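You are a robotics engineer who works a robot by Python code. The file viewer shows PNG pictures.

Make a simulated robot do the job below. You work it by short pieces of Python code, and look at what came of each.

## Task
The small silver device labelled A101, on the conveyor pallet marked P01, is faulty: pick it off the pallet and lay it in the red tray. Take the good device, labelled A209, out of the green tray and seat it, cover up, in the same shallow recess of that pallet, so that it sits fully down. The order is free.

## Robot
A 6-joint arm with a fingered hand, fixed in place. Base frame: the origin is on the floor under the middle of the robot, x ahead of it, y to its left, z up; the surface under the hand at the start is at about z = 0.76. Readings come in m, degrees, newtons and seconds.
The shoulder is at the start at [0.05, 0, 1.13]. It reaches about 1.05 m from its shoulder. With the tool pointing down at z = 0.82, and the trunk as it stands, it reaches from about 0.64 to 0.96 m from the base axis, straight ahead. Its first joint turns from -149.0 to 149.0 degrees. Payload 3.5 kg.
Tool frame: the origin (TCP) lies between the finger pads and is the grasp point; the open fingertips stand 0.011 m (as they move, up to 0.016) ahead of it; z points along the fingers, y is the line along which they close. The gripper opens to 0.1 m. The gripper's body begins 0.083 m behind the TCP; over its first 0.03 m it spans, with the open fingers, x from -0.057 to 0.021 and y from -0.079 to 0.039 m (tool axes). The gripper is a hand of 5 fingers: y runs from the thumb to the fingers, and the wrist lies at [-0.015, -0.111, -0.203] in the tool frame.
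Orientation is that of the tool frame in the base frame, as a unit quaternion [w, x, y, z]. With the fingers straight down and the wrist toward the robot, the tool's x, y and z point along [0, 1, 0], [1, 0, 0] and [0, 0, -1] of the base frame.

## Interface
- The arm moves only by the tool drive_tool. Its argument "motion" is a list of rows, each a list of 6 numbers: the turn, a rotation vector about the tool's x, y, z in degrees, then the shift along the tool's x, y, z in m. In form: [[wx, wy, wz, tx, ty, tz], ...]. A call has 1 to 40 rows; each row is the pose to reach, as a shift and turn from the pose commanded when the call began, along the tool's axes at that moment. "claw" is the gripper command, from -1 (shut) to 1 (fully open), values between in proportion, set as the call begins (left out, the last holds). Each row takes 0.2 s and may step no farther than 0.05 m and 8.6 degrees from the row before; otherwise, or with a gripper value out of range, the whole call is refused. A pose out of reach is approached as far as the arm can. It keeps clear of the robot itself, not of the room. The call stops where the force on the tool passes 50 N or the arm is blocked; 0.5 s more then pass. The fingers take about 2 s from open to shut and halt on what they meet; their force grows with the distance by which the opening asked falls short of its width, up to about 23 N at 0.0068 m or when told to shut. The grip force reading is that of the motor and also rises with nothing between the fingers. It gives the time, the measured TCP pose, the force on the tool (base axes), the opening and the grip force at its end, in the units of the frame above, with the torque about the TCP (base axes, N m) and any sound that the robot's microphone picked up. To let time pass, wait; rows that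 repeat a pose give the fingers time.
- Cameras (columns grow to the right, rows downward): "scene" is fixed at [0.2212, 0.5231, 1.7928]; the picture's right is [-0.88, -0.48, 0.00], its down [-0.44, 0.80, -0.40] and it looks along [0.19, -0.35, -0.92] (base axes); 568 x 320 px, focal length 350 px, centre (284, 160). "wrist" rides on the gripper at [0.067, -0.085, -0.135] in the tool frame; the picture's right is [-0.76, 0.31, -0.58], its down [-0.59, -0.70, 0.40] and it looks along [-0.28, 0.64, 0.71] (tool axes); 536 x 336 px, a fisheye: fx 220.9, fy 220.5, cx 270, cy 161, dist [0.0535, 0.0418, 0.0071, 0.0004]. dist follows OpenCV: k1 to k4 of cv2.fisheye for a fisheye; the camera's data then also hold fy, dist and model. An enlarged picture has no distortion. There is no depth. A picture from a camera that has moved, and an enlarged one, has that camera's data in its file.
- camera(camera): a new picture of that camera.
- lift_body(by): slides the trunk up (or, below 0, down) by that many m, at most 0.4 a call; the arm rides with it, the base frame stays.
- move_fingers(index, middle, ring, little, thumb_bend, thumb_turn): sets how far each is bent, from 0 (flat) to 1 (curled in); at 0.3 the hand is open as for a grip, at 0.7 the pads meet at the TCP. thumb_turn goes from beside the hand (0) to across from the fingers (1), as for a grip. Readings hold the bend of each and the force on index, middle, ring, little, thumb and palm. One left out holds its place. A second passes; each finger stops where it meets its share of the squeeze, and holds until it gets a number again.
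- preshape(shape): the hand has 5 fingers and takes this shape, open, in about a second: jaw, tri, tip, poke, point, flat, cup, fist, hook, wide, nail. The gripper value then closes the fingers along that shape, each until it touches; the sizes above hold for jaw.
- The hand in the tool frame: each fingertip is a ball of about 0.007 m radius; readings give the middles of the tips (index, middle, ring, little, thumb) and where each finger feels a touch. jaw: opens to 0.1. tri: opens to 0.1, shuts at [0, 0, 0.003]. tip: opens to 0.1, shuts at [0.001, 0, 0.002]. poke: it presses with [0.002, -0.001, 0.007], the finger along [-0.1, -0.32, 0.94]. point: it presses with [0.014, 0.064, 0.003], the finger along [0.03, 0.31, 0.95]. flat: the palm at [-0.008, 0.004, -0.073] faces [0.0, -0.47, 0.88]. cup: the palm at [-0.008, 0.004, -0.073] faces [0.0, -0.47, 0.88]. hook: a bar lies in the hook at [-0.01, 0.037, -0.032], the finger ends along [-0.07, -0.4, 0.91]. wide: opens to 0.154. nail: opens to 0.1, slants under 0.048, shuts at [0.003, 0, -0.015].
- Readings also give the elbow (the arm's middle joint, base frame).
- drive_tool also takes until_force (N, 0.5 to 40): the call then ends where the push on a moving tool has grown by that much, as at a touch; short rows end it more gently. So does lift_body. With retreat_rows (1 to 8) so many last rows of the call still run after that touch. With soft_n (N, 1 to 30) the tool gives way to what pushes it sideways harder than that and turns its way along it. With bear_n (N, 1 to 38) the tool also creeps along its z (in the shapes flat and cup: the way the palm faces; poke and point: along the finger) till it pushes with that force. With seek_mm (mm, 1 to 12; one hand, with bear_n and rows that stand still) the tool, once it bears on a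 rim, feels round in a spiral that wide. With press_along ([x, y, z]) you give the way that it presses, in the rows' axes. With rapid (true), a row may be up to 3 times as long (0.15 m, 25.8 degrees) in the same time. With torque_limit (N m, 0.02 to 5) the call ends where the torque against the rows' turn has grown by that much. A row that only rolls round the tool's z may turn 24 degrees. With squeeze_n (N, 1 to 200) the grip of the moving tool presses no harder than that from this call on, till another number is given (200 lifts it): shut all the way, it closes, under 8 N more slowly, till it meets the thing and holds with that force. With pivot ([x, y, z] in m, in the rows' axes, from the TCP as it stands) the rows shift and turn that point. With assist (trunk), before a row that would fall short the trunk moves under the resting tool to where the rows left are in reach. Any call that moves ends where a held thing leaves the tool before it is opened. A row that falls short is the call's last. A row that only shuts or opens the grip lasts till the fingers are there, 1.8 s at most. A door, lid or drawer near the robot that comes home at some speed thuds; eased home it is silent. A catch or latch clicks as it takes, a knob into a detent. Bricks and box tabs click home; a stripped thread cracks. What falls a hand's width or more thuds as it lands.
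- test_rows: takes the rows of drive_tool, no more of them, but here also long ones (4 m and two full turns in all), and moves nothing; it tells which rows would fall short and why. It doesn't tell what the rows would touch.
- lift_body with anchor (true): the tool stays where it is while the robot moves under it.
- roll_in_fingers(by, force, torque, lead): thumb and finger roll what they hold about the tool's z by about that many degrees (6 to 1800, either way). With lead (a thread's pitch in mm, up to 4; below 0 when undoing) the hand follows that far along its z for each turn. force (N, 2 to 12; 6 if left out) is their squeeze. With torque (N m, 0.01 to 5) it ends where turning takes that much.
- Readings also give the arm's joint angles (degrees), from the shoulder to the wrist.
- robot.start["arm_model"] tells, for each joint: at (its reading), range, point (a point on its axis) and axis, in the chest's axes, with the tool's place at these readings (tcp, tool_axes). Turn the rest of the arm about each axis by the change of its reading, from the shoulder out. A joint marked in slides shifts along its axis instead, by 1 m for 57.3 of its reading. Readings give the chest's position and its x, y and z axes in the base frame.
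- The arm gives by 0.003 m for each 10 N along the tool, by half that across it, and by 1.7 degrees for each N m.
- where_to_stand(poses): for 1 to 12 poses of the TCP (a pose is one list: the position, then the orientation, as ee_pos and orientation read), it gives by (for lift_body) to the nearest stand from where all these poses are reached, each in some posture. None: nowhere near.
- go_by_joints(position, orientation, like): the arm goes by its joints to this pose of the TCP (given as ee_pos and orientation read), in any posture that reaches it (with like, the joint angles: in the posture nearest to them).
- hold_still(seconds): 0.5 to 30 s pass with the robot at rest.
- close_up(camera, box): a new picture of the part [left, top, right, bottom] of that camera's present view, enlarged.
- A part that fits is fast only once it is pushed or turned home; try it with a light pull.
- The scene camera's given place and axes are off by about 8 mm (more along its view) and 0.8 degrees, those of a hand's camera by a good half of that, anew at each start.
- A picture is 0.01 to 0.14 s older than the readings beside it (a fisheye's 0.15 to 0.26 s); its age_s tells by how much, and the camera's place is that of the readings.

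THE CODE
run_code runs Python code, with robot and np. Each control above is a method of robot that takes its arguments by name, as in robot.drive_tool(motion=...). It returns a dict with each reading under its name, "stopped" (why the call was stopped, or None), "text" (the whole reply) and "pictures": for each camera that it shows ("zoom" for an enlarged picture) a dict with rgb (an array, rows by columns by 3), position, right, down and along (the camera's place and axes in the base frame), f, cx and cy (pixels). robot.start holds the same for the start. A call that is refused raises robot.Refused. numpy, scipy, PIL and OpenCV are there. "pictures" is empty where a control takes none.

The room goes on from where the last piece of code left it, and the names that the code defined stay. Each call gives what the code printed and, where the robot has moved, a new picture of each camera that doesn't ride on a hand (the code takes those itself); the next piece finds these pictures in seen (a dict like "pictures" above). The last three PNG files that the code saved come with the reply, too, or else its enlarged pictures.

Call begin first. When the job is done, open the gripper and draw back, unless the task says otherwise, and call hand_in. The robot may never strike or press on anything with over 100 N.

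Request:
begin()

```text
The code runs in /workdir/runs/start0.
time: 0.0
ee_pos: [0.6035, 0.1302, 1.1912]
orientation: [0.001, 0.706, 0.708, 0.001]
force: [0.8, -0.8, 0.3]
torque: [-0.02, 0.0, 0.0]
grip_width: 0.1001
finger_force: 0.0
shape: jaw
bend: [0.3, 0.3, 0.3, 0.3, 0.3, 0.98]
finger forces: [0.0, 0.0, 0.0, 0.0, 0.0, 0.0]
fingertips: [[0.0064, 0.0549, 0.0008], [-0.0109, 0.0567, 0.004], [-0.0288, 0.0573, -0.0008], [-0.0437, 0.0527, -0.0207], [0.0002, -0.0578, 0.0029]]
joint angles: [-14.4, 119.9, 0.0, 2.8, -8.6, -83.9, 12.5]
elbow: [0.4108, 0.0932, 1.3427]
trunk travel left (down, up): [-0.625, 0.085]
chest position: [-0.0014, 0.0015, 1.1306]
chest axes: [[1.0, 0.0004, 0.0008], [-0.0004, 1.0, -0.0009], [-0.0008, 0.0009, 1.0]]
at 0 s; pictures: scene
```

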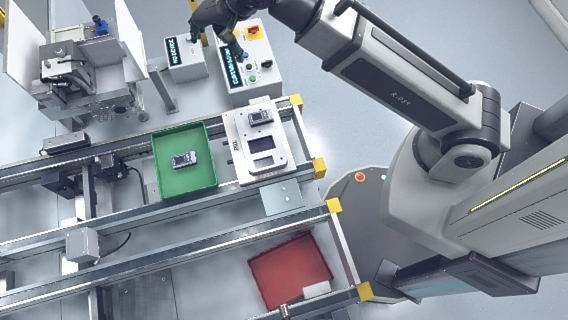

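```python
import numpy as np, cv2
from PIL import Image
print(robot.start.keys())
print(robot.start['arm_model'])
for k,v in robot.start['pictures'].items():
    print(k,{a:b for a,b in v.items() if a!='rgb'})
def save(p,name,scale=1):
    im=Image.fromarray(p['rgb'])
    if scale!=1: im=im.resize((int(im.width*scale),int(im.height*scale)),Image.LANCZOS)
    im.save(name)
w=robot.camera(camera='wrist')
print(w['text'])
p=w['pictures']['wrist']; print({a:b for a,b in p.items() if a!='rgb'})
save(p,'w.png',2)
z1=robot.close_up(camera='scene',box=[200,90,320,200]); save(z1['pictures']['zoom'],'z1.png'); print({a:b for a,b in z1['pictures']['zoom'].items() if a!='rgb'}, z1['pictures']['zoom']['rgb'].shape)
z2=robot.close_up(camera='scene',box=[130,110,240,210]); save(z2['pictures']['zoom'],'z2.png')
```

```text
dict_keys(['stopped', 'text', 'time', 'ee_pos', 'orientation', 'force', 'torque', 'grip_width', 'finger_force', 'shape', 'bend', 'finger forces', 'fingertips', 'joint angles', 'elbow', 'trunk travel left (down, up)', 'chest position', 'chest axes', 'pictures', 'arm_model'])
{'at': [-14.41, 119.94, 0.0, 2.8, -8.64, -83.87, 12.5], 'range': [[-147.0, 147.0], [38.0, 138.0], [0.0, 0.0], [0.0, 19.0], [-164.0, 164.0], [-115.0, 115.0], [-172.0, 172.0]], 'point': [[0.0508, -0.0009, -0.1297], [0.0509, -0.001, 0.0003], [0.3532, 0.0764, 0.1797], [0.4111, 0.0912, 0.2141], [0.4111, 0.0912, 0.2141], [0.4951, 0.1128, 0.264], [0.5342, 0.1128, 0.212]], 'axis': [[-0.0008, 0.0009, -1.0], [0.2488, -0.9686, -0.0011], [0.0, 0.0, 0.0], [0.8397, 0.2152, 0.4985], [0.8397, 0.2152, 0.4985], [0.1735, -0.9763, 0.1292], [0.6012, 0.0011, -0.7991]], 'slides': [False, False, False, True, False, False, False], 'tcp': [0.6061, 0.128, 0.0609], 'tool_axes': [[-0.0005, 1.0, 0.001], [1.0, 0.0005, -0.0008],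 [-0.0008, 0.001, -1.0]]}
scene {'position': array([0.2212, 0.5231, 1.7928]), 'right': array([-0.8779, -0.4788,  0.    ]), 'down': array([-0.4386,  0.8043, -0.401 ]), 'along': array([ 0.192 , -0.3521, -0.9161]), 'f': 350.4, 'cx': 284.0, 'cy': 160.0, 'age_s': 0.089}
wrist {'position': array([0.5197, 0.198 , 1.3247]), 'right': array([ 0.3068, -0.7559,  0.5784]), 'down': array([-0.7021, -0.59  , -0.3986]), 'along': array([ 0.6425, -0.2838, -0.7118]), 'f': 220.9, 'cx': 270.0, 'cy': 161.0, 'fy': 220.5, 'dist': array([0.0535, 0.0418, 0.0071, 0.0004]), 'model': 'fisheye', 'age_s': 0.235}
taken
{'position': array([0.5197, 0.198 , 1.3247]), 'right': array([ 0.3068, -0.7559,  0.5784]), 'down': array([-0.7021, -0.59  , -0.3986]), 'along': array([ 0.6425, -0.2838, -0.7118]), 'f': 220.9, 'cx': 270.0, 'cy': 161.0, 'fy': 220.5, 'dist': array([0.0535, 0.0418, 0.0071, 0.0004]), 'model': 'fisheye', 'age_s': 0.235}
{'position': array([0.2212, 0.5231, 1.7928]), 'right': array([-0.8779, -0.4788,  0.    ]), 'down': array([-0.4386,  0.8043, -0.401 ]), 'along': array([ 0.192 , -0.3521, -0.9161]), 'f': 1019.2, 'cx': 353.8, 'cy': 203.6, 'age_s': 0.089} (320, 568, 3)
at 0 s; pictures: w.png, z1.png, z2.png
```

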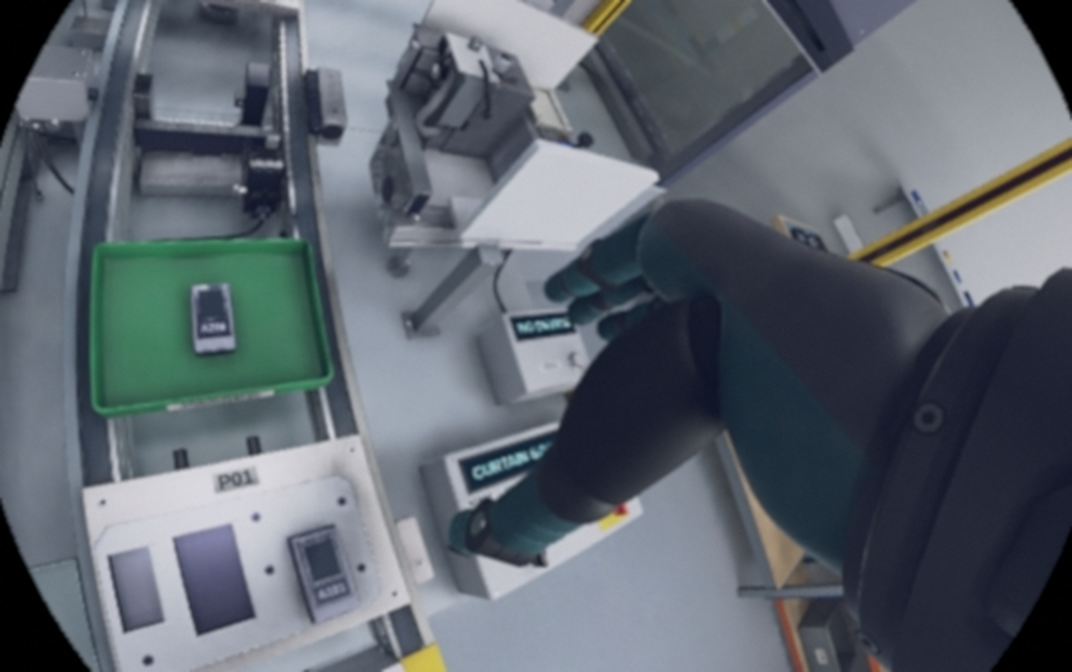

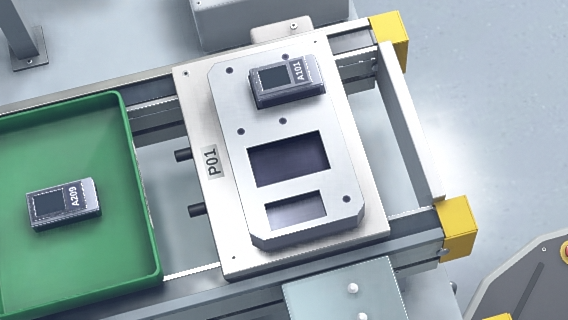

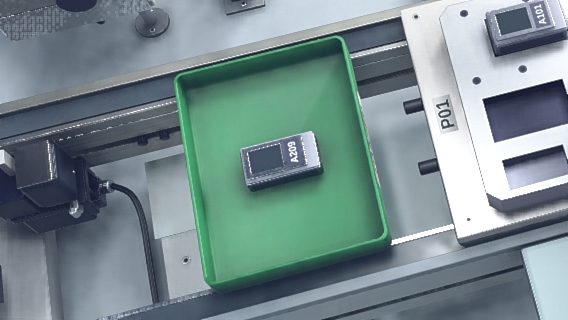

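```python
def zoom(cam,box,name,scale=2):
    r=robot.close_up(camera=cam,box=box); p=r['pictures']['zoom']; save(p,name,scale); return p
sA=zoom('scene',[235,100,285,135],'a.png')
sB=zoom('scene',[160,143,210,178],'b.png')
sC=zoom('scene',[160,10,290,110],'c.png')
for p in (sA,sB): print({a:b for a,b in p.items() if a!='rgb'})
```

```text
{'position': array([0.2212, 0.5231, 1.7928]), 'right': array([-0.8779, -0.4788,  0.    ]), 'down': array([-0.4386,  0.8043, -0.401 ]), 'along': array([ 0.192 , -0.3521, -0.9161]), 'f': 3203.2, 'cx': 503.4, 'cy': 548.6, 'age_s': 0.089}
{'position': array([0.2212, 0.5231, 1.7928]), 'right': array([-0.8779, -0.4788,  0.    ]), 'down': array([-0.4386,  0.8043, -0.401 ]), 'along': array([ 0.192 , -0.3521, -0.9161]), 'f': 3203.2, 'cx': 1189.1, 'cy': 155.4, 'age_s': 0.089}
at 0 s; pictures: a.png, b.png, c.png
```

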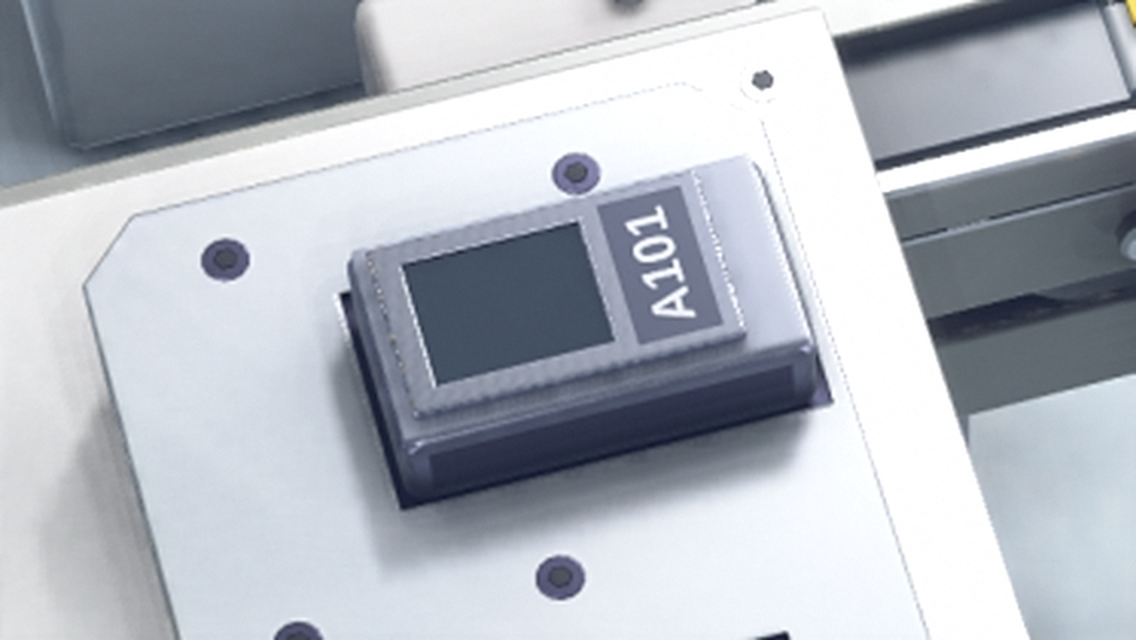

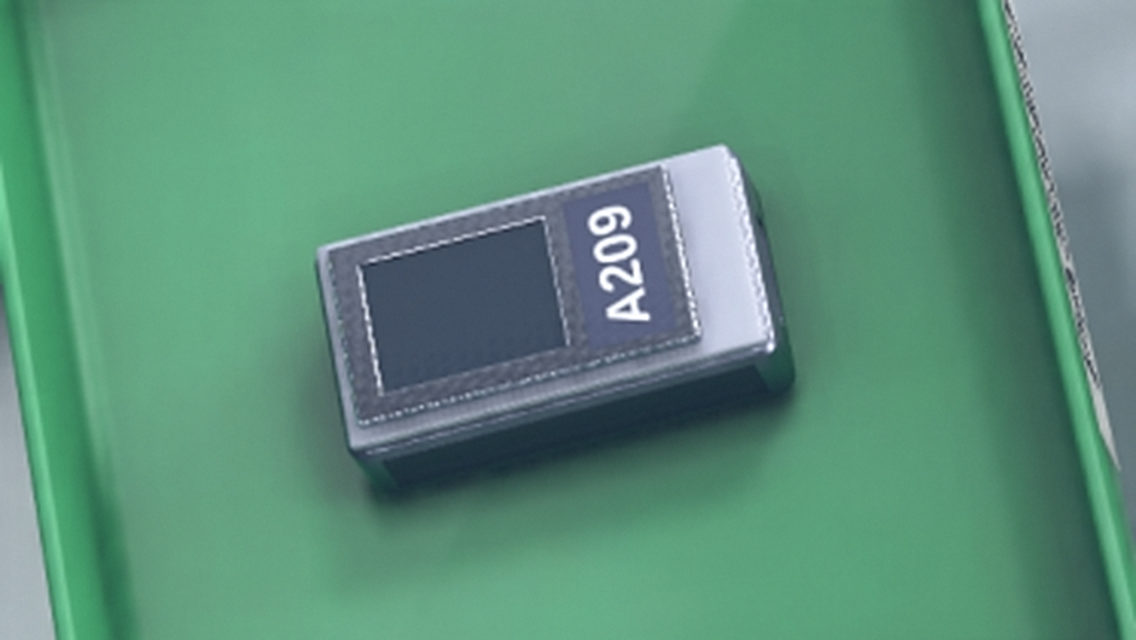

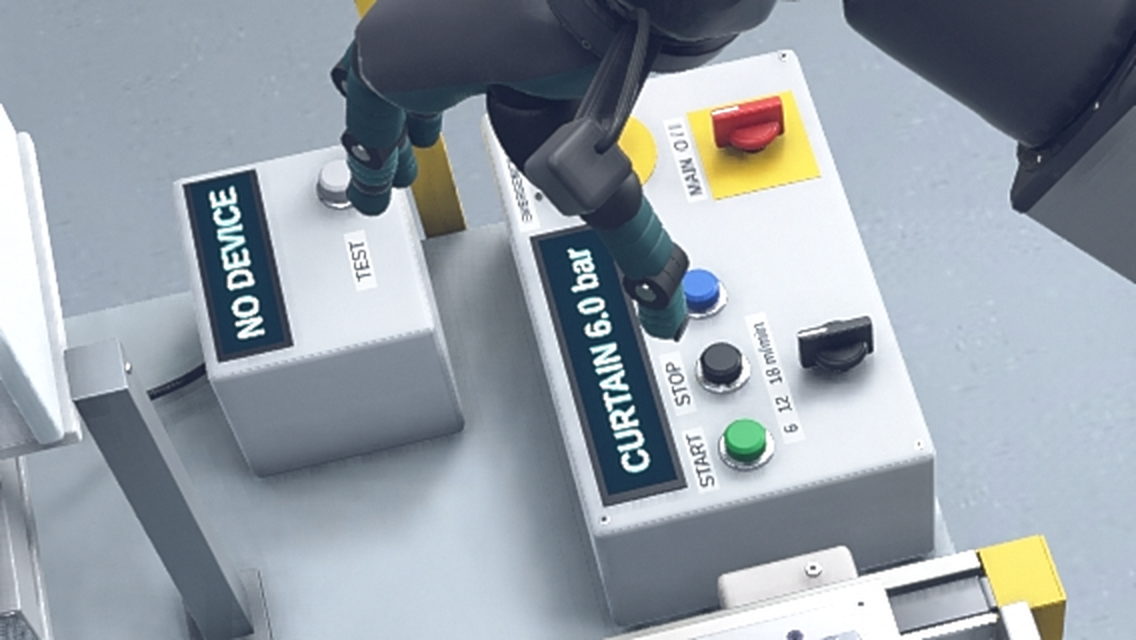

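```python
sD=zoom('scene',[230,210,380,320],'d.png')
wA=zoom('wrist',[125,245,205,325],'e.png')
wB=zoom('wrist',[70,125,150,195],'f.png')
for p in (wA,wB): print({a:b for a,b in p.items() if a!='rgb'})
```

```text
{'position': array([0.5197, 0.198 , 1.3247]), 'right': array([ 0.3068, -0.7559,  0.5784]), 'down': array([-0.7021, -0.59  , -0.3986]), 'along': array([ 0.6425, -0.2838, -0.7118]), 'f': 931.0, 'cx': 817.6, 'cy': -378.7, 'age_s': 0.235}
{'position': array([0.5197, 0.198 , 1.3247]), 'right': array([ 0.3068, -0.7559,  0.5784]), 'down': array([-0.7021, -0.59  , -0.3986]), 'along': array([ 0.6425, -0.2838, -0.7118]), 'f': 957.9, 'cx': 1101.2, 'cy': 273.3, 'age_s': 0.235}
at 0 s; pictures: d.png, e.png, f.png
```

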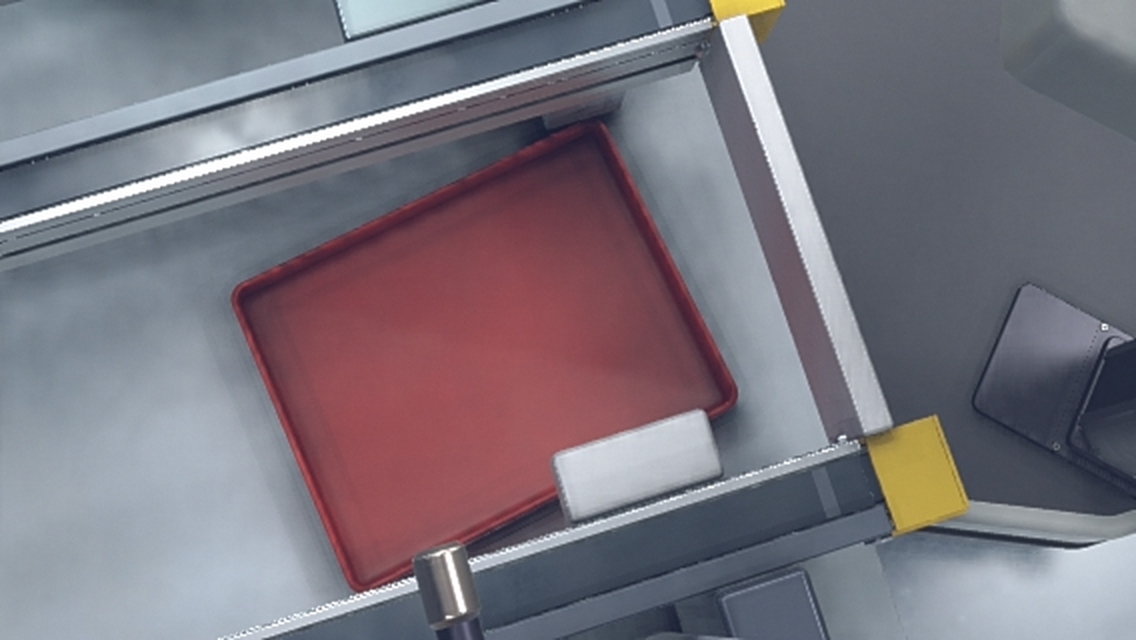

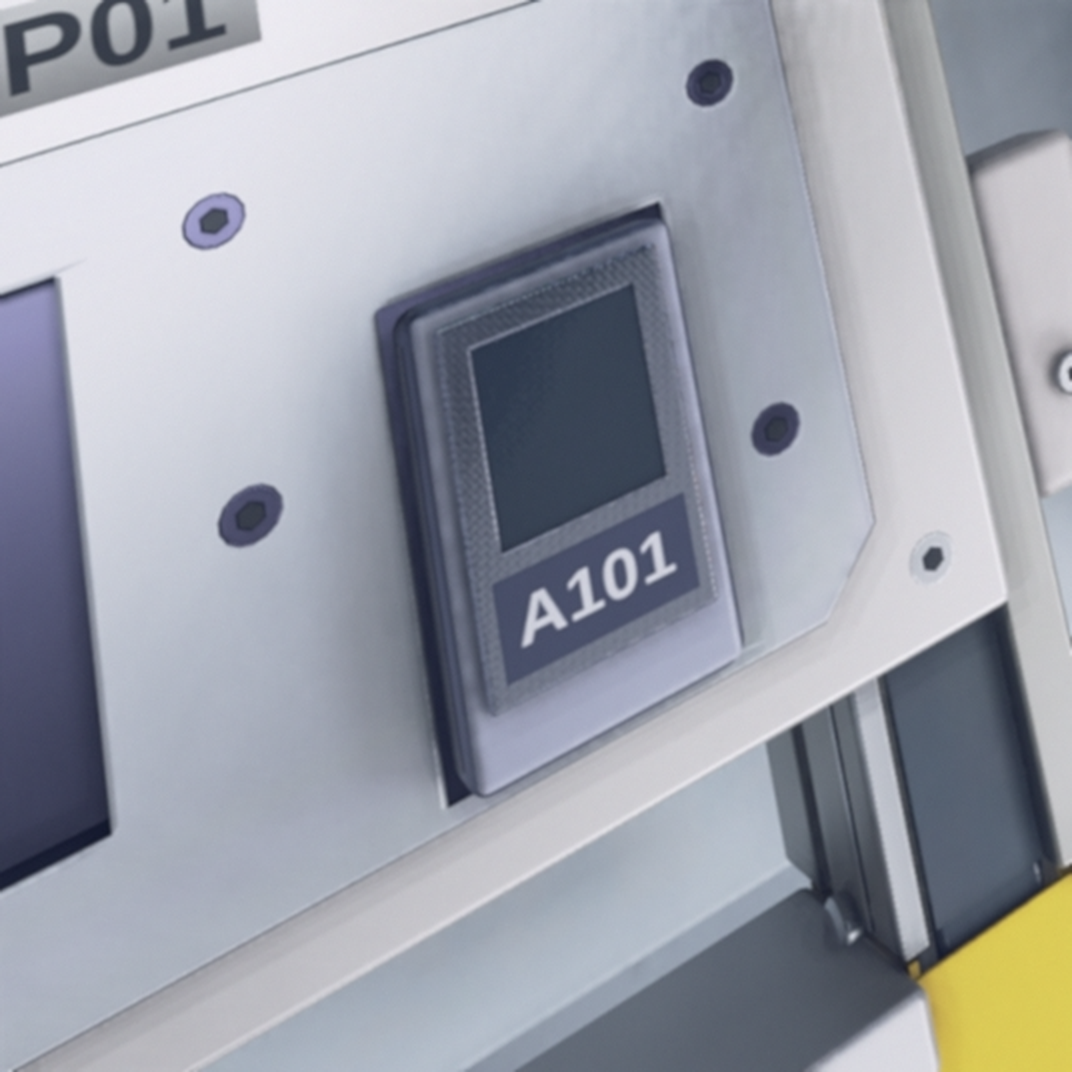

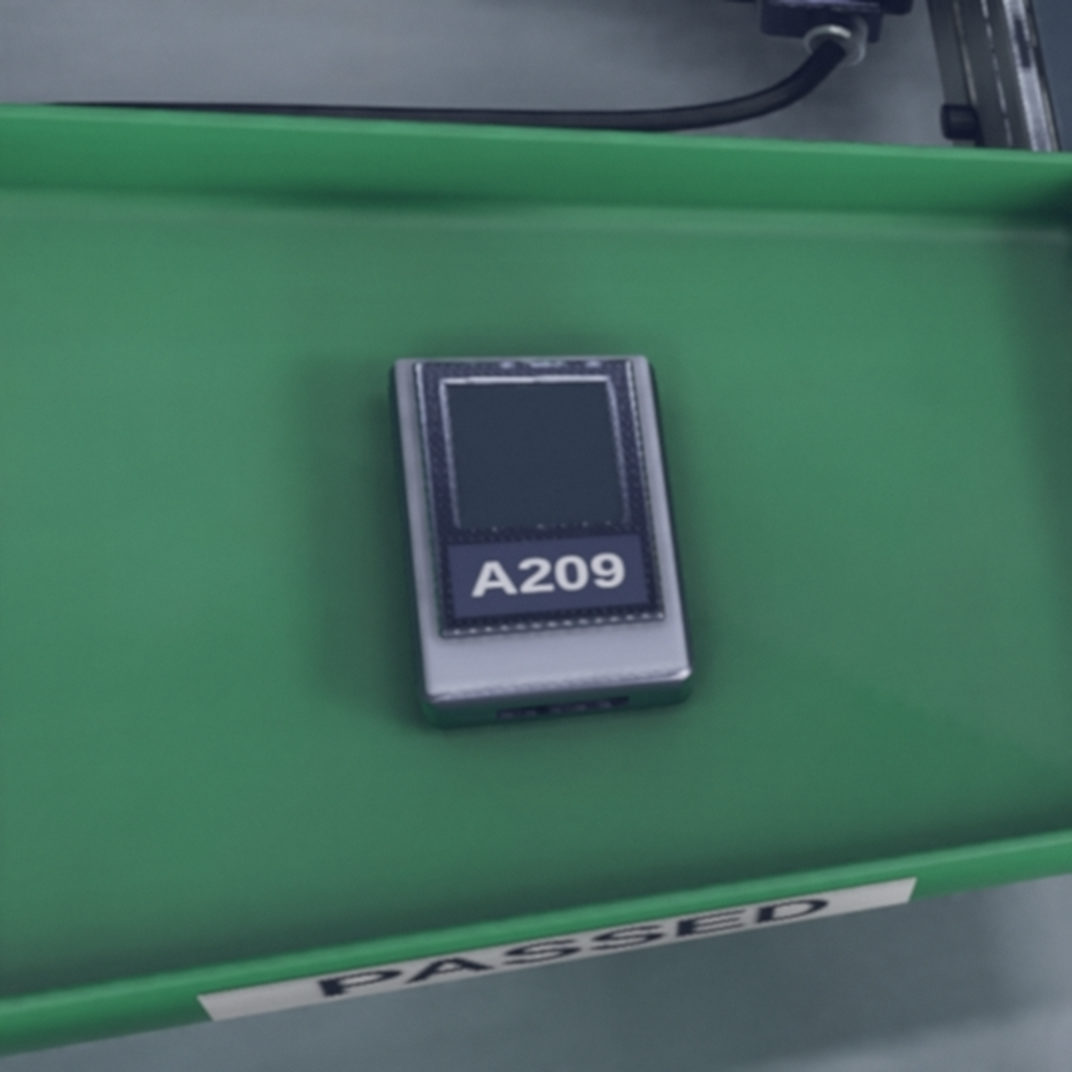

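```python
np.set_printoptions(precision=4,suppress=True,linewidth=150)
def ray(p,u,v,s=1):
    u=u/s; v=v/s
    if p.get('model')=='fisheye':
        K=np.array([[p['f'],0,p['cx']],[0,p['fy'],p['cy']],[0,0,1]])
        xd=(u-p['cx'])/p['f']; yd=(v-p['cy'])/p['fy']; td=np.hypot(xd,yd); t=td
        k=p['dist']
        for i in range(30):
            f=t*(1+k[0]*t**2+k[1]*t**4+k[2]*t**6+k[3]*t**8)-td
            t-=f/(1+3*k[0]*t**2+5*k[1]*t**4+7*k[2]*t**6+9*k[3]*t**8)
        d=np.array([xd/td*np.sin(t),yd/td*np.sin(t),np.cos(t)])
    else:
        d=np.array([(u-p['cx'])/p['f'],(v-p['cy'])/p['f'],1])
    D=d[0]*p['right']+d[1]*p['down']+d[2]*p['along']
    return np.array(p['position']),D/np.linalg.norm(D)
def tri(rays):
    A=np.zeros((3,3));b=np.zeros(3)
    for o,d in rays:
        M=np.eye(3)-np.outer(d,d);A+=M;b+=M@o
    X=np.linalg.solve(A,b)
    return X,[round(float(np.linalg.norm(np.cross(X-o,d))),4) for o,d in rays]
def onz(p,u,v,z,s=1):
    o,d=ray(p,u,v,s); return o+d*(z-o[2])/d[2]
def proj(p,X,s=1):
    d=np.array(X)-p['position']; x,y,z=d@p['right'],d@p['down'],d@p['along']
    if p.get('model')=='fisheye':
        r=np.hypot(x,y);t=np.arctan2(r,z);k=p['dist'];td=t*(1+k[0]*t**2+k[1]*t**4+k[2]*t**6+k[3]*t**8)
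        return np.array([p['cx']+p['f']*td*x/r,p['cy']+p['fy']*td*y/r])*s
    return np.array([p['cx']+p['f']*x/z,p['cy']+p['f']*y/z])*s
print(wA['rgb'].shape,sA['rgb'].shape)
for n,a,b in [('scrTL',(436,385),(471,350)),('scrTR',(401,265),(634,285)),('scrBR',(580,222),(666,475)),('scrBL',(615,341),(503,552)),
  ('screw1',(226,259),(709,82)),('screw2',(576,173),(775,428)),('screw3',(560,577),(250,515)),('screw4',(298,640),(213,221)),('basescrew',(763,79),(933,558)),
  ('recTL',(402,509),(375,312)),('recTR',(337,294),(660,203)),('recBL',(833,402),(447,808))]:
    print(n,*tri([ray(sA,*a,2),ray(wA,*b,2)]))
for n,a,b in [('scrTL',(384,394),(441,380)),('scrTR',(358,265),(612,378)),('scrBR',(543,217),(628,522)),('scrBL',(570,346),(455,530)),('bodyBL',(772,347),(428,697)),('bodyBR',(728,146),(690,674)),('bodyTL',(352,450),(395,360)),('bodyTR',(318,249),(648,356))]:
    print(n,*tri([ray(sB,*a,2),ray(wB,*b,2)]))
```

```text
(536, 536, 3) (320, 568, 3)
scrTL [0.5252 0.1507 0.9712] [0.0049, 0.0049]
scrTR [0.5403 0.1355 0.9709] [0.0049, 0.0049]
scrBR [0.5216 0.1152 0.9673] [0.0051, 0.0051]
scrBL [0.5065 0.1306 0.9678] [0.005, 0.005]
screw1 [0.5697 0.1406 0.9578] [0.0051, 0.0051]
screw2 [0.5329 0.0993 0.9497] [0.0053, 0.0053]
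screw3 [0.4991 0.1616 0.9523] [0.0049, 0.0049]
screw4 [0.5266 0.1904 0.9571] [0.0048, 0.0048]
basescrew [0.5275 0.0525 0.9146] [0.0053, 0.0053]
recTL [0.5249 0.1638 0.955 ] [0.0049, 0.0049]
recTR [0.5526 0.1364 0.9545] [0.0048, 0.0048]
recBL [0.4787 0.1147 0.9478] [0.0049, 0.0049]
scrTL [0.6513 0.3448 0.9377] [0.0033, 0.0033]
scrTR [0.6671 0.3295 0.9368] [0.0032, 0.0032]
scrBR [0.6479 0.3103 0.9363] [0.003, 0.003]
scrBL [0.6322 0.3256 0.9369] [0.0032, 0.0032]
bodyBL [0.6096 0.3105 0.9305] [0.0037, 0.0037]
bodyBR [0.6327 0.2867 0.9319] [0.0032, 0.0032]
bodyTL [0.6521 0.3533 0.9332] [0.0029, 0.0029]
bodyTR [0.6748 0.3297 0.9345] [0.0031, 0.0031]
at 0 s; pictures: none, as the robot has not moved
```

```python
S0=robot.start['pictures']['scene']
def projN(p,X):
    d=X-p['position']; x,y,z=d@p['right'],d@p['down'],d@p['along']
    if p.get('model')=='fisheye':
        r=np.hypot(x,y)+1e-12;t=np.arctan2(r,z);k=p['dist'];td=t*(1+k[0]*t**2+k[1]*t**4+k[2]*t**6+k[3]*t**8)
        return np.stack([p['cx']+p['f']*td*x/r,p['cy']+p['fy']*td*y/r],-1)
    return np.stack([p['cx']+p['f']*x/z,p['cy']+p['f']*y/z],-1)
def topmap(p,z,xr,yr,res,name,grid=0.1):
    xs=np.arange(xr[1],xr[0],-res); ys=np.arange(yr[1],yr[0],-res)
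    XX,YY=np.meshgrid(xs,ys,indexing='ij')
    uv=projN(p,np.stack([XX,YY,np.full_like(XX,z)],-1)).astype(np.float32)
    im=cv2.remap(p['rgb'],uv[...,0]-.5,uv[...,1]-.5,cv2.INTER_CUBIC).copy()
    if grid:
        for x in np.arange(np.ceil(xr[0]/grid)*grid,xr[1],grid):
            r=int(round((xr[1]-x)/res)); cv2.line(im,(0,r),(im.shape[1],r),(255,255,0),1); cv2.putText(im,'%.2f'%x,(2,r-2),0,.45,(255,0,0),1)
        for y in np.arange(np.ceil(yr[0]/grid)*grid,yr[1],grid):
            c=int(round((yr[1]-y)/res)); cv2.line(im,(c,0),(c,im.shape[0]),(255,255,0),1); cv2.putText(im,'%.2f'%y,(c+2,12),0,.45,(255,0,0),1)
    if name: Image.fromarray(im).save(name)
    return im
topmap(S0,0.91,(-0.1,1.1),(-0.2,1.0),0.0012,'m.png')
for n,uv in [('c1',(233,293)),('c2',(600,118)),('c3',(738,400)),('c4',(355,590))]:
    print(n,onz(sD,*uv,0.79,2))
for n,uv in [('railnear in',(350,140)),('railnear in2',(700,40)),('railfar in',(850,440)),('railfar in2',(230,635)),('cross',(715,40)),('cross2',(845,435)),('blk',(553,455)),('blk2',(708,410)),('sens',(415,555)),('sens2',(465,545))]:
    print(n,onz(sD,*uv,0.90,2))
```

```text
c1 [0.3749 0.4534 0.79  ]
c2 [0.259  0.2947 0.79  ]
c3 [0.1425 0.3819 0.79  ]
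c4 [0.2594 0.5386 0.79  ]
railnear in [0.3465 0.3808 0.9   ]
railnear in2 [0.2315 0.2672 0.9   ]
railfar in [0.1038 0.3895 0.9   ]
railfar in2 [0.2909 0.5751 0.9   ]
cross [0.2256 0.264  0.9   ]
cross2 [0.1064 0.3887 0.9   ]
blk [0.2089 0.4534 0.9   ]
blk2 [0.1604 0.407  0.9   ]
sens [0.2404 0.514  0.9   ]
sens2 [0.2244 0.501  0.9   ]
at 0 s; pictures: m.png
```

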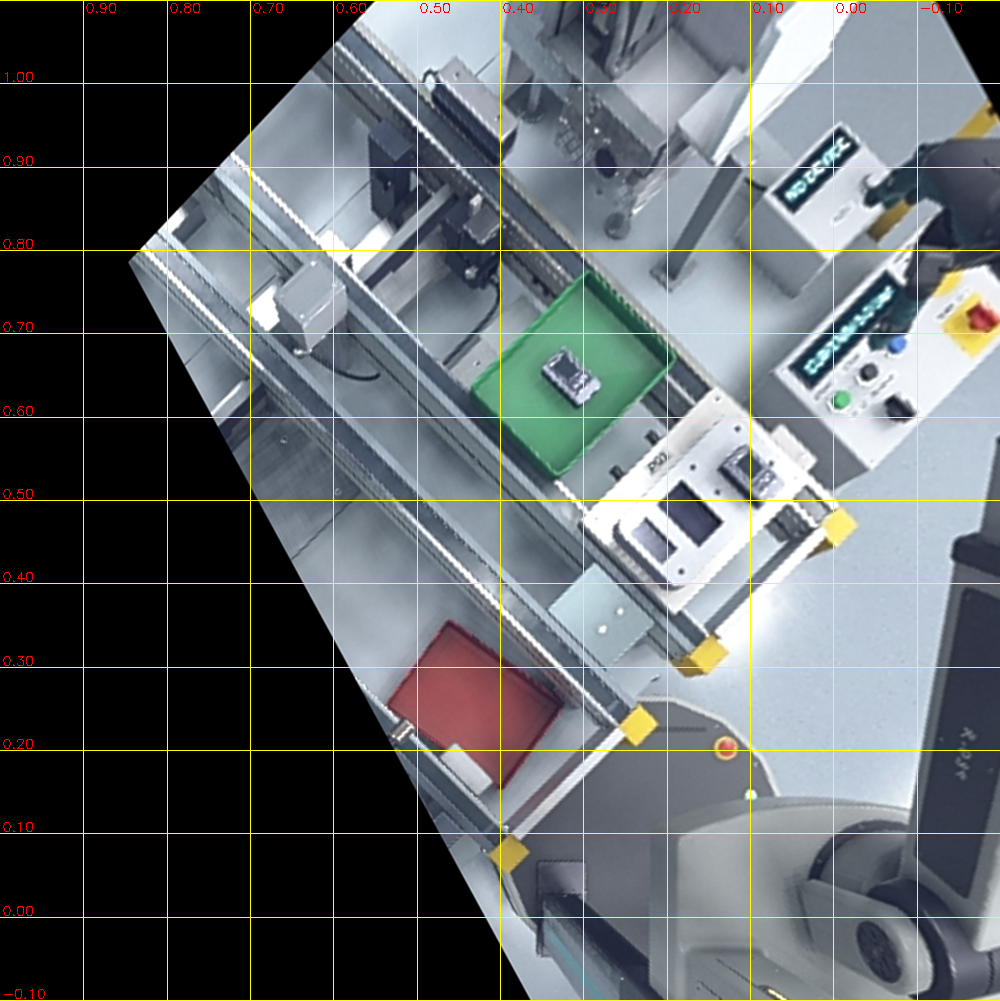

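```python
from scipy.spatial.transform import Rotation as Rot
from scipy.optimize import least_squares
def q2R(q): return Rot.from_quat([q[1],q[2],q[3],q[0]]).as_matrix()
def R2q(R):
    q=Rot.from_matrix(R).as_quat(); return [float(q[3]),float(q[0]),float(q[1]),float(q[2])]
R0=np.array([[0,1,0],[1,0,0],[0,0,-1.]]).T
def Ryaw(yaw,tx=0,ty=0):
    return Rot.from_euler('z',yaw,degrees=True).as_matrix()@R0@Rot.from_rotvec(np.radians([tx,ty,0])).as_matrix()
last=robot.start
def pose(r=None):
    r=r or last; return np.array(r['ee_pos']),q2R(r['orientation'])
def rows_to(p,R,step=0.03,astep=6,frm=None):
    p0,Rc=frm or pose()
    d=Rc.T@(np.array(p)-p0); w=np.degrees(Rot.from_matrix(Rc.T@R).as_rotvec())
    n=int(max(1,np.ceil(np.linalg.norm(d)/step),np.ceil(np.linalg.norm(w)/astep)))
    return [[float(x) for x in np.r_[w,d]*(i+1)/n] for i in range(n)]
def brief(r):
    p,R=pose(r)
    yaw=np.degrees(np.arctan2(R[1,1],R[0,1]))
    print('t',r['time'],'stop',r['stopped'],'pos',p,'yaw %.1f'%yaw,'z',R[:,2],'F',r['force'],'w',r['grip_width'],'ff',r['finger_force'],'J',r['joint angles'],'chest',r['chest position'][2], r.get('sound',''))
def drive(rows,**kw):
    global last
    last=robot.drive_tool(motion=rows,**kw); brief(last); return last
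def moveto(p,R=None,step=0.03,astep=6,**kw):
    if R is None: R=pose()[1]
    return drive(rows_to(p,R,step,astep),**kw)
AM=robot.start['arm_model']
def fk(q,chestz=1.1306,full=False):
    T=np.eye(4); pts=[]
    for i in range(7):
        a=np.array(AM['axis'][i]); P=np.array(AM['point'][i]); dq=q[i]-AM['at'][i]
        pts.append((T@np.r_[P,1])[:3])
        M=np.eye(4)
        if np.linalg.norm(a)>0:
            a=a/np.linalg.norm(a)
            if AM['slides'][i]: M[:3,3]=a*dq/57.3
            else:
                Rr=Rot.from_rotvec(a*np.radians(dq)).as_matrix(); M[:3,:3]=Rr; M[:3,3]=P-Rr@P
        T=T@M
    c=np.array([-0.0014,0.0015,chestz])
    p=(T@np.r_[AM['tcp'],1])[:3]+c; R=T[:3,:3]@np.array(AM['tool_axes']).T
    return (p,R,np.array(pts)+c) if full else (p,R)
def ik(p,R,chestz,q0=None):
    q0=np.array(q0 if q0 is not None else last['joint angles'],float); idx=[0,1,3,4,5,6]
    def f(x):
        q=q0.copy(); q[idx]=x; pp,RR=fk(q,chestz); return np.r_[(pp-p)*5,Rot.from_matrix(RR.T@R).as_rotvec()]
    s=least_squares(f,q0[idx]); q=q0.copy(); q[idx]=s.x
    ok=all(AM['range'][i][0]<=q[i]<=AM['range'][i][1] for i in idx) and s.cost<1e-6
    return np.round(q,1),ok
for n,p,R in [('A101',[0.52,0.13,0.965],Ryaw(-45)),('A209',[0.645,0.32,0.93],Ryaw(-45)),('red-45',[0.27,0.43,0.785],Ryaw(-45)),('red45',[0.27,0.43,0.785],Ryaw(45)),('red0',[0.27,0.43,0.785],Ryaw(0)),('red-90',[0.27,0.43,0.785],Ryaw(-90)),('red-135',[0.27,0.43,0.785],Ryaw(-135))]:
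    for cz in (0.93,1.13,1.21):
        print(n,cz,*ik(np.array(p),R,cz))
    print(robot.where_to_stand(poses=[list(p)+R2q(R)])['text'])
```

```text
A101 0.93 [ -27.4  119.     0.     0.6  -36.2 -103.1   58.9] True
A101 1.13 [-27.4  95.    0.   -2.8 -35.3 -83.6  72.8] False
A101 1.21 [-27.4  84.4   0.   -2.8 -36.5 -75.   79.2] False
by: -0.2
A209 0.93 [-37.5 107.6   0.   10.8 -37.3 -99.6  73.3] True
A209 1.13 [-37.4  90.3   0.    9.  -36.8 -85.6  83.8] True
A209 1.21 [-37.4  83.1   0.    9.3 -37.4 -79.9  88.1] True
by: 0.0
red-45 0.93 [ -75.2   96.4    0.     2.2  -34.4 -113.   111.2] True
red-45 1.13 [-75.2  74.5   0.    3.1 -31.5 -94.5 123.3] True
red-45 1.21 [-75.2  66.6   0.    4.6 -31.4 -87.8 127.5] True
by: 0.0
red45 0.93 [-65.9  98.8   0.   -5.9 -13.8 -64.3  23. ] False
red45 1.13 [-65.8  69.1   0.   -4.6 -21.5 -35.9  34.6] False
red45 1.21 [-65.8  59.2   0.   -2.6 -28.4 -26.9  42.6] False
by: -0.5
red0 0.93 [-75.2  97.6   0.   -2.7 -35.7 -87.4  73.6] False
red0 1.13 [-75.2  71.6   0.   -1.6 -39.4 -66.6  89.8] False
red0 1.21 [-75.2  62.6   0.    0.2 -42.4 -59.7  96.4] True
by: -0.4
red-90 0.93 [ -69.2   95.7    0.     5.8  -16.2 -129.7  152.6] False
red-90 1.13 [ -69.2   76.2    0.     6.6  -13.3 -110.8  158.3] True
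red-90 1.21 [ -69.2   69.     0.     8.   -12.8 -103.8  160. ] True
by: 0.0
red-135 0.93 [ -60.9   95.5    0.     6.7   12.5 -130.8  201.1] False
red-135 1.13 [ -60.9   76.5    0.     7.5   10.2 -112.1  196.7] False
red-135 1.21 [ -60.9   69.5    0.     8.8    9.8 -105.2  195.4] False
by: 0.0
at 0 s; pictures: scene
```

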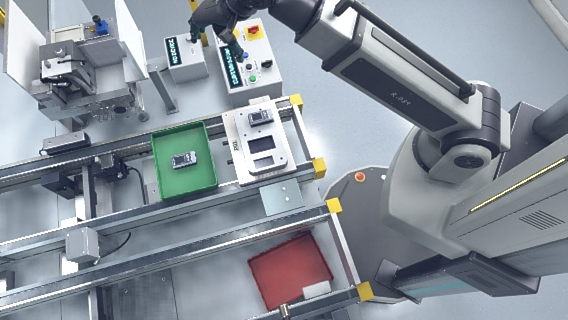

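```python
views=[]
def wzoom(X,half,name=None,scale=2,w=None):
    w=w or robot.camera(camera='wrist')['pictures']['wrist']
    u,v=proj(w,X); 
    box=[int(max(0,u-half)),int(max(0,v-half)),int(min(536,u+half)),int(min(336,v+half))]
    r=robot.close_up(camera='wrist',box=box); p=r['pictures']['zoom']; p['tool']=pose()
    if name: save(p,name,scale)
    return p
def wfull(name=None):
    w=robot.camera(camera='wrist')['pictures']['wrist']; w['tool']=pose()
    if name: save(w,name,2)
    return w
wA['tool']=pose(robot.start); wB['tool']=pose(robot.start); p['tool']=pose(robot.start)
W0=w['pictures']['wrist']; W0['tool']=pose(robot.start)
A=np.array([0.52,0.125,0.96]); B=np.array([0.642,0.32,0.93])
rows=rows_to([0.60,0.16,1.15],Ryaw(-45)); print(robot.test_rows(motion=rows)['text'])
drive(rows)
w1=wfull('w.png'); a1=wzoom(A,50,'a.png',w=w1)
```

```text
Traceback (most recent call last):
  File "code7", line 13, in <module>
    wA['tool']=pose(robot.start); wB['tool']=pose(robot.start); p['tool']=pose(robot.start)
                                                                ~^^^^^^^^
TypeError: list indices must be integers or slices, not str
at 0 s; pictures: none, as the robot has not moved
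```

```python
W0=w['pictures']['wrist']; W0['tool']=pose(robot.start)
A=np.array([0.52,0.125,0.96]); B=np.array([0.642,0.32,0.93])
rows=rows_to([0.60,0.16,1.15],Ryaw(-45)); print(robot.test_rows(motion=rows)['text'])
drive(rows)
w1=wfull('w.png'); a1=wzoom(A,50,'a.png',w=w1)
```

```text
every row is in reach
fingertips at the last pose, as now bent (base frame): [[0.645, 0.124, 1.15], [0.634, 0.111, 1.146], [0.622, 0.099, 1.15], [0.609, 0.091, 1.171], [0.561, 0.2, 1.147]]
t 2.1 stop None pos [0.5995 0.1594 1.1499] yaw -45.1 z [-0.0011 -0.0026 -1.    ] F [1.1, 0.2, -0.3] w 0.1001 ff 0.0 J [-26.1, 113.4, 0.0, 4.7, -35.1, -98.2, 61.1] chest 1.1306
at 2 s; pictures: scene, w.png, a.png
```

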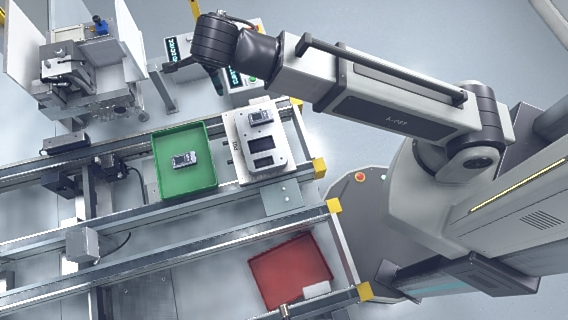

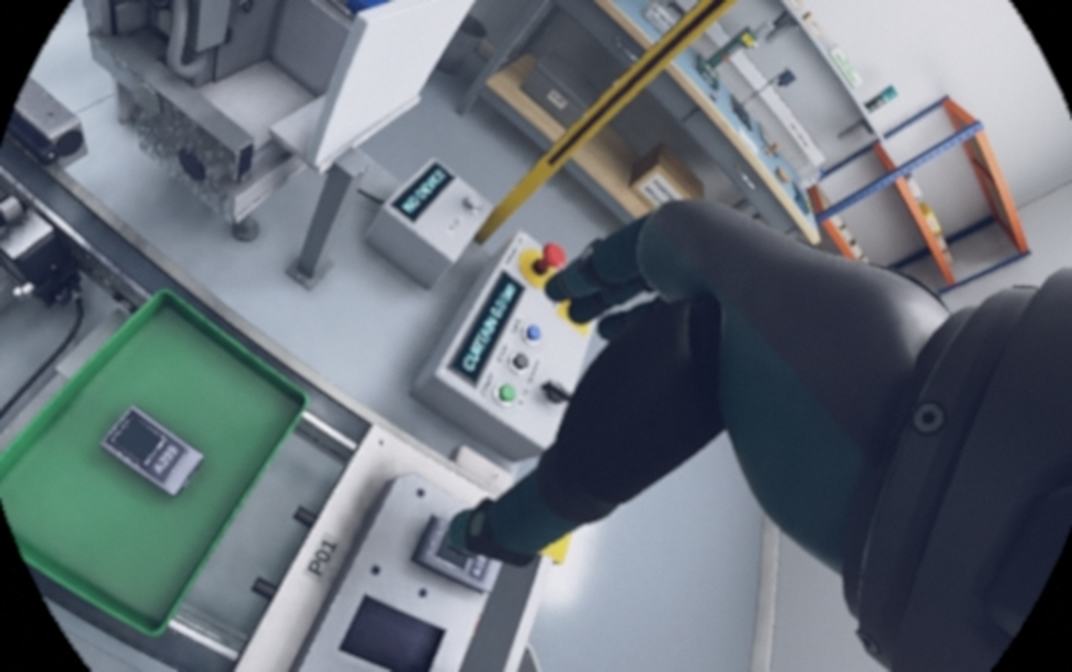

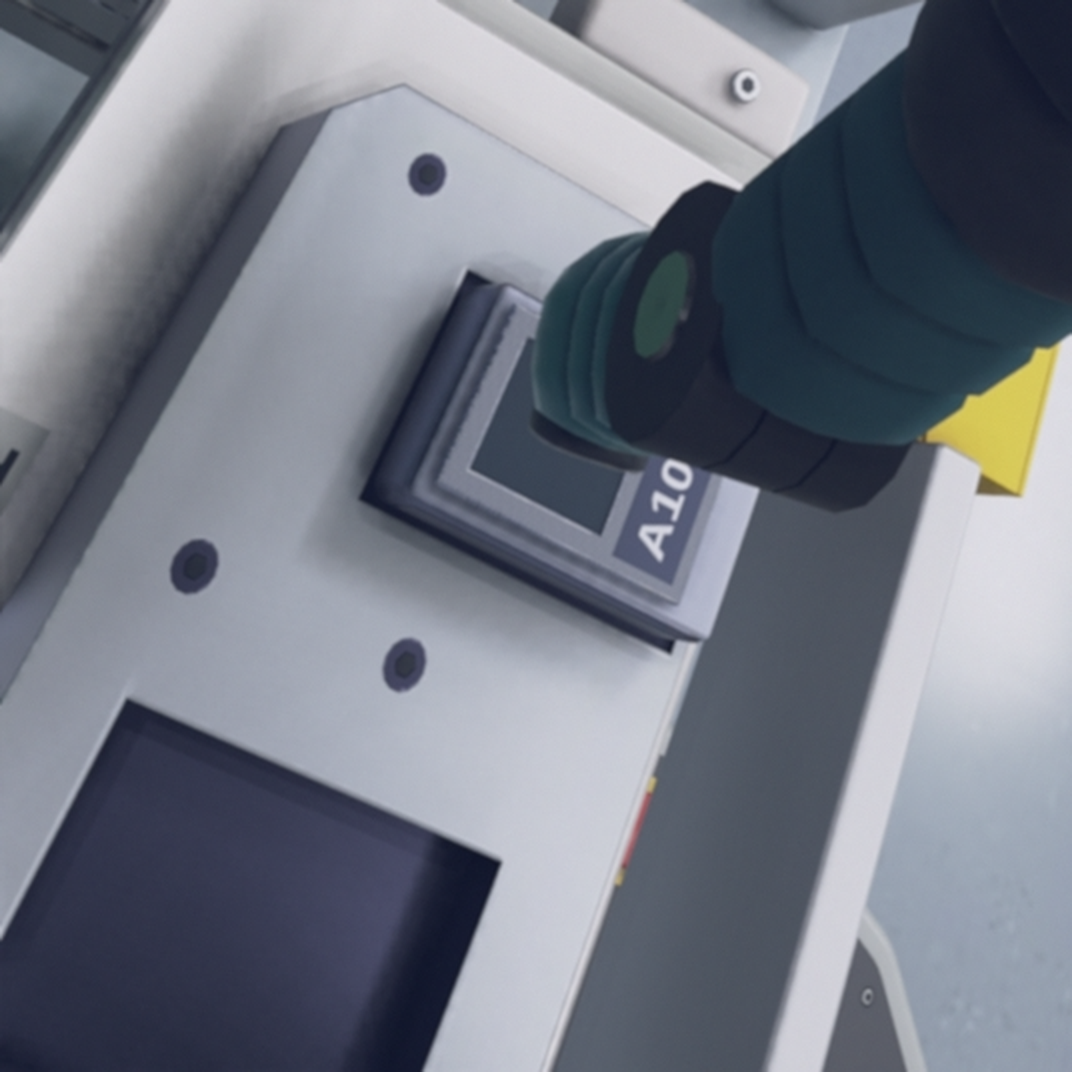

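```python
b1=wzoom(B,45,'b.png',w=w1)
zoom('scene',[310,110,568,320],'c.png');
```

```text
at 2 s; pictures: b.png, c.png
```

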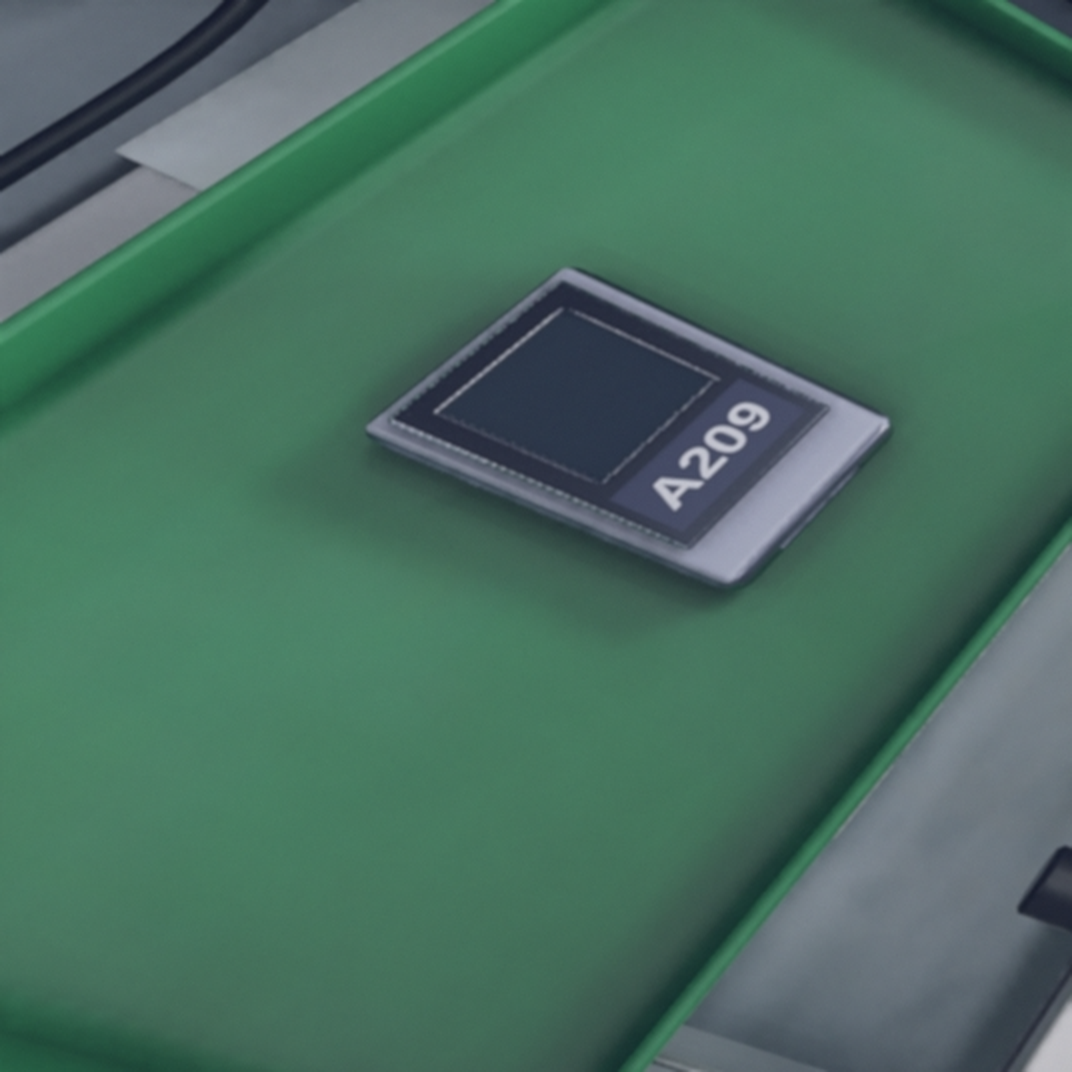

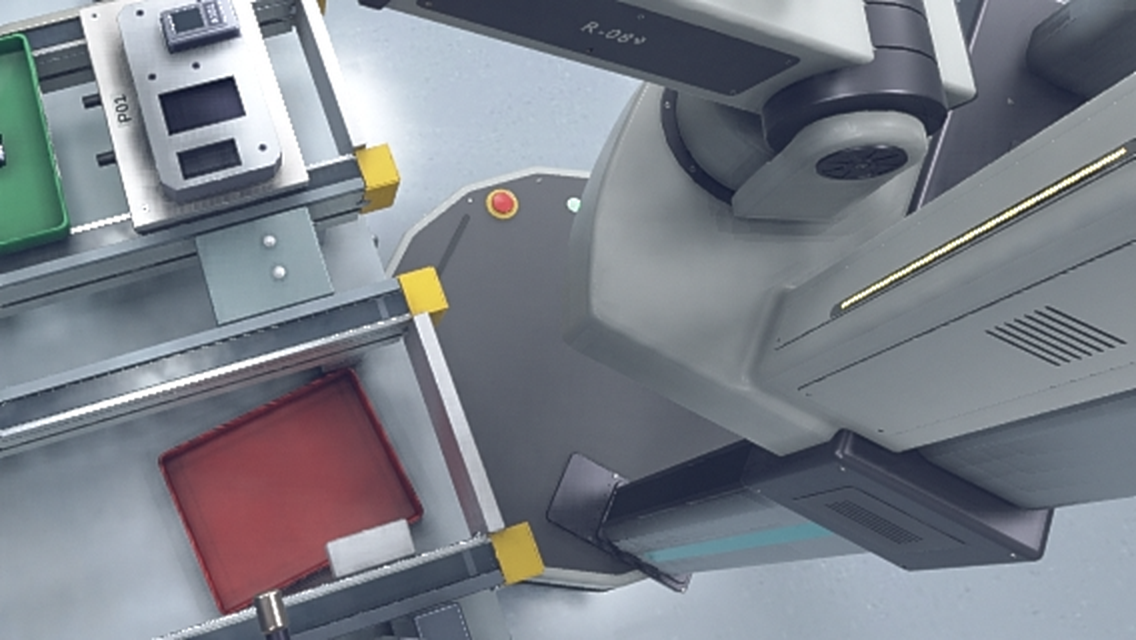

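```python
rows=rows_to([0.56,0.33,1.18],Ryaw(60)); print(robot.test_rows(motion=rows)['text'])
print(ik(np.array([0.56,0.33,1.18]),Ryaw(60),1.13))
drive(rows)
w2=wfull('w.png'); print(proj(w2,A),proj(w2,B))
b2=wzoom(B,45,'b.png',w=w2)
```

```text
every row is in reach
fingertips at the last pose, as now bent (base frame): [[0.585, 0.38, 1.181], [0.6, 0.373, 1.176], [0.615, 0.365, 1.18], [0.626, 0.354, 1.201], [0.533, 0.279, 1.177]]
(array([-25.8, 116. ,   0. ,   5.6,  19.8, -84.4, -30.6]), np.True_)
t 7.0 stop None pos [0.5616 0.3274 1.1809] yaw 59.7 z [-0.0014  0.0025 -1.    ] F [-0.6, 0.9, -0.5] w 0.1001 ff 0.0 J [-25.3, 116.0, 0.0, 5.6, 20.2, -84.5, -30.6] chest 1.1306 
[170.3236 376.6416] [227.4071 243.2081]
at 7 s; pictures: scene, w.png, b.png
```

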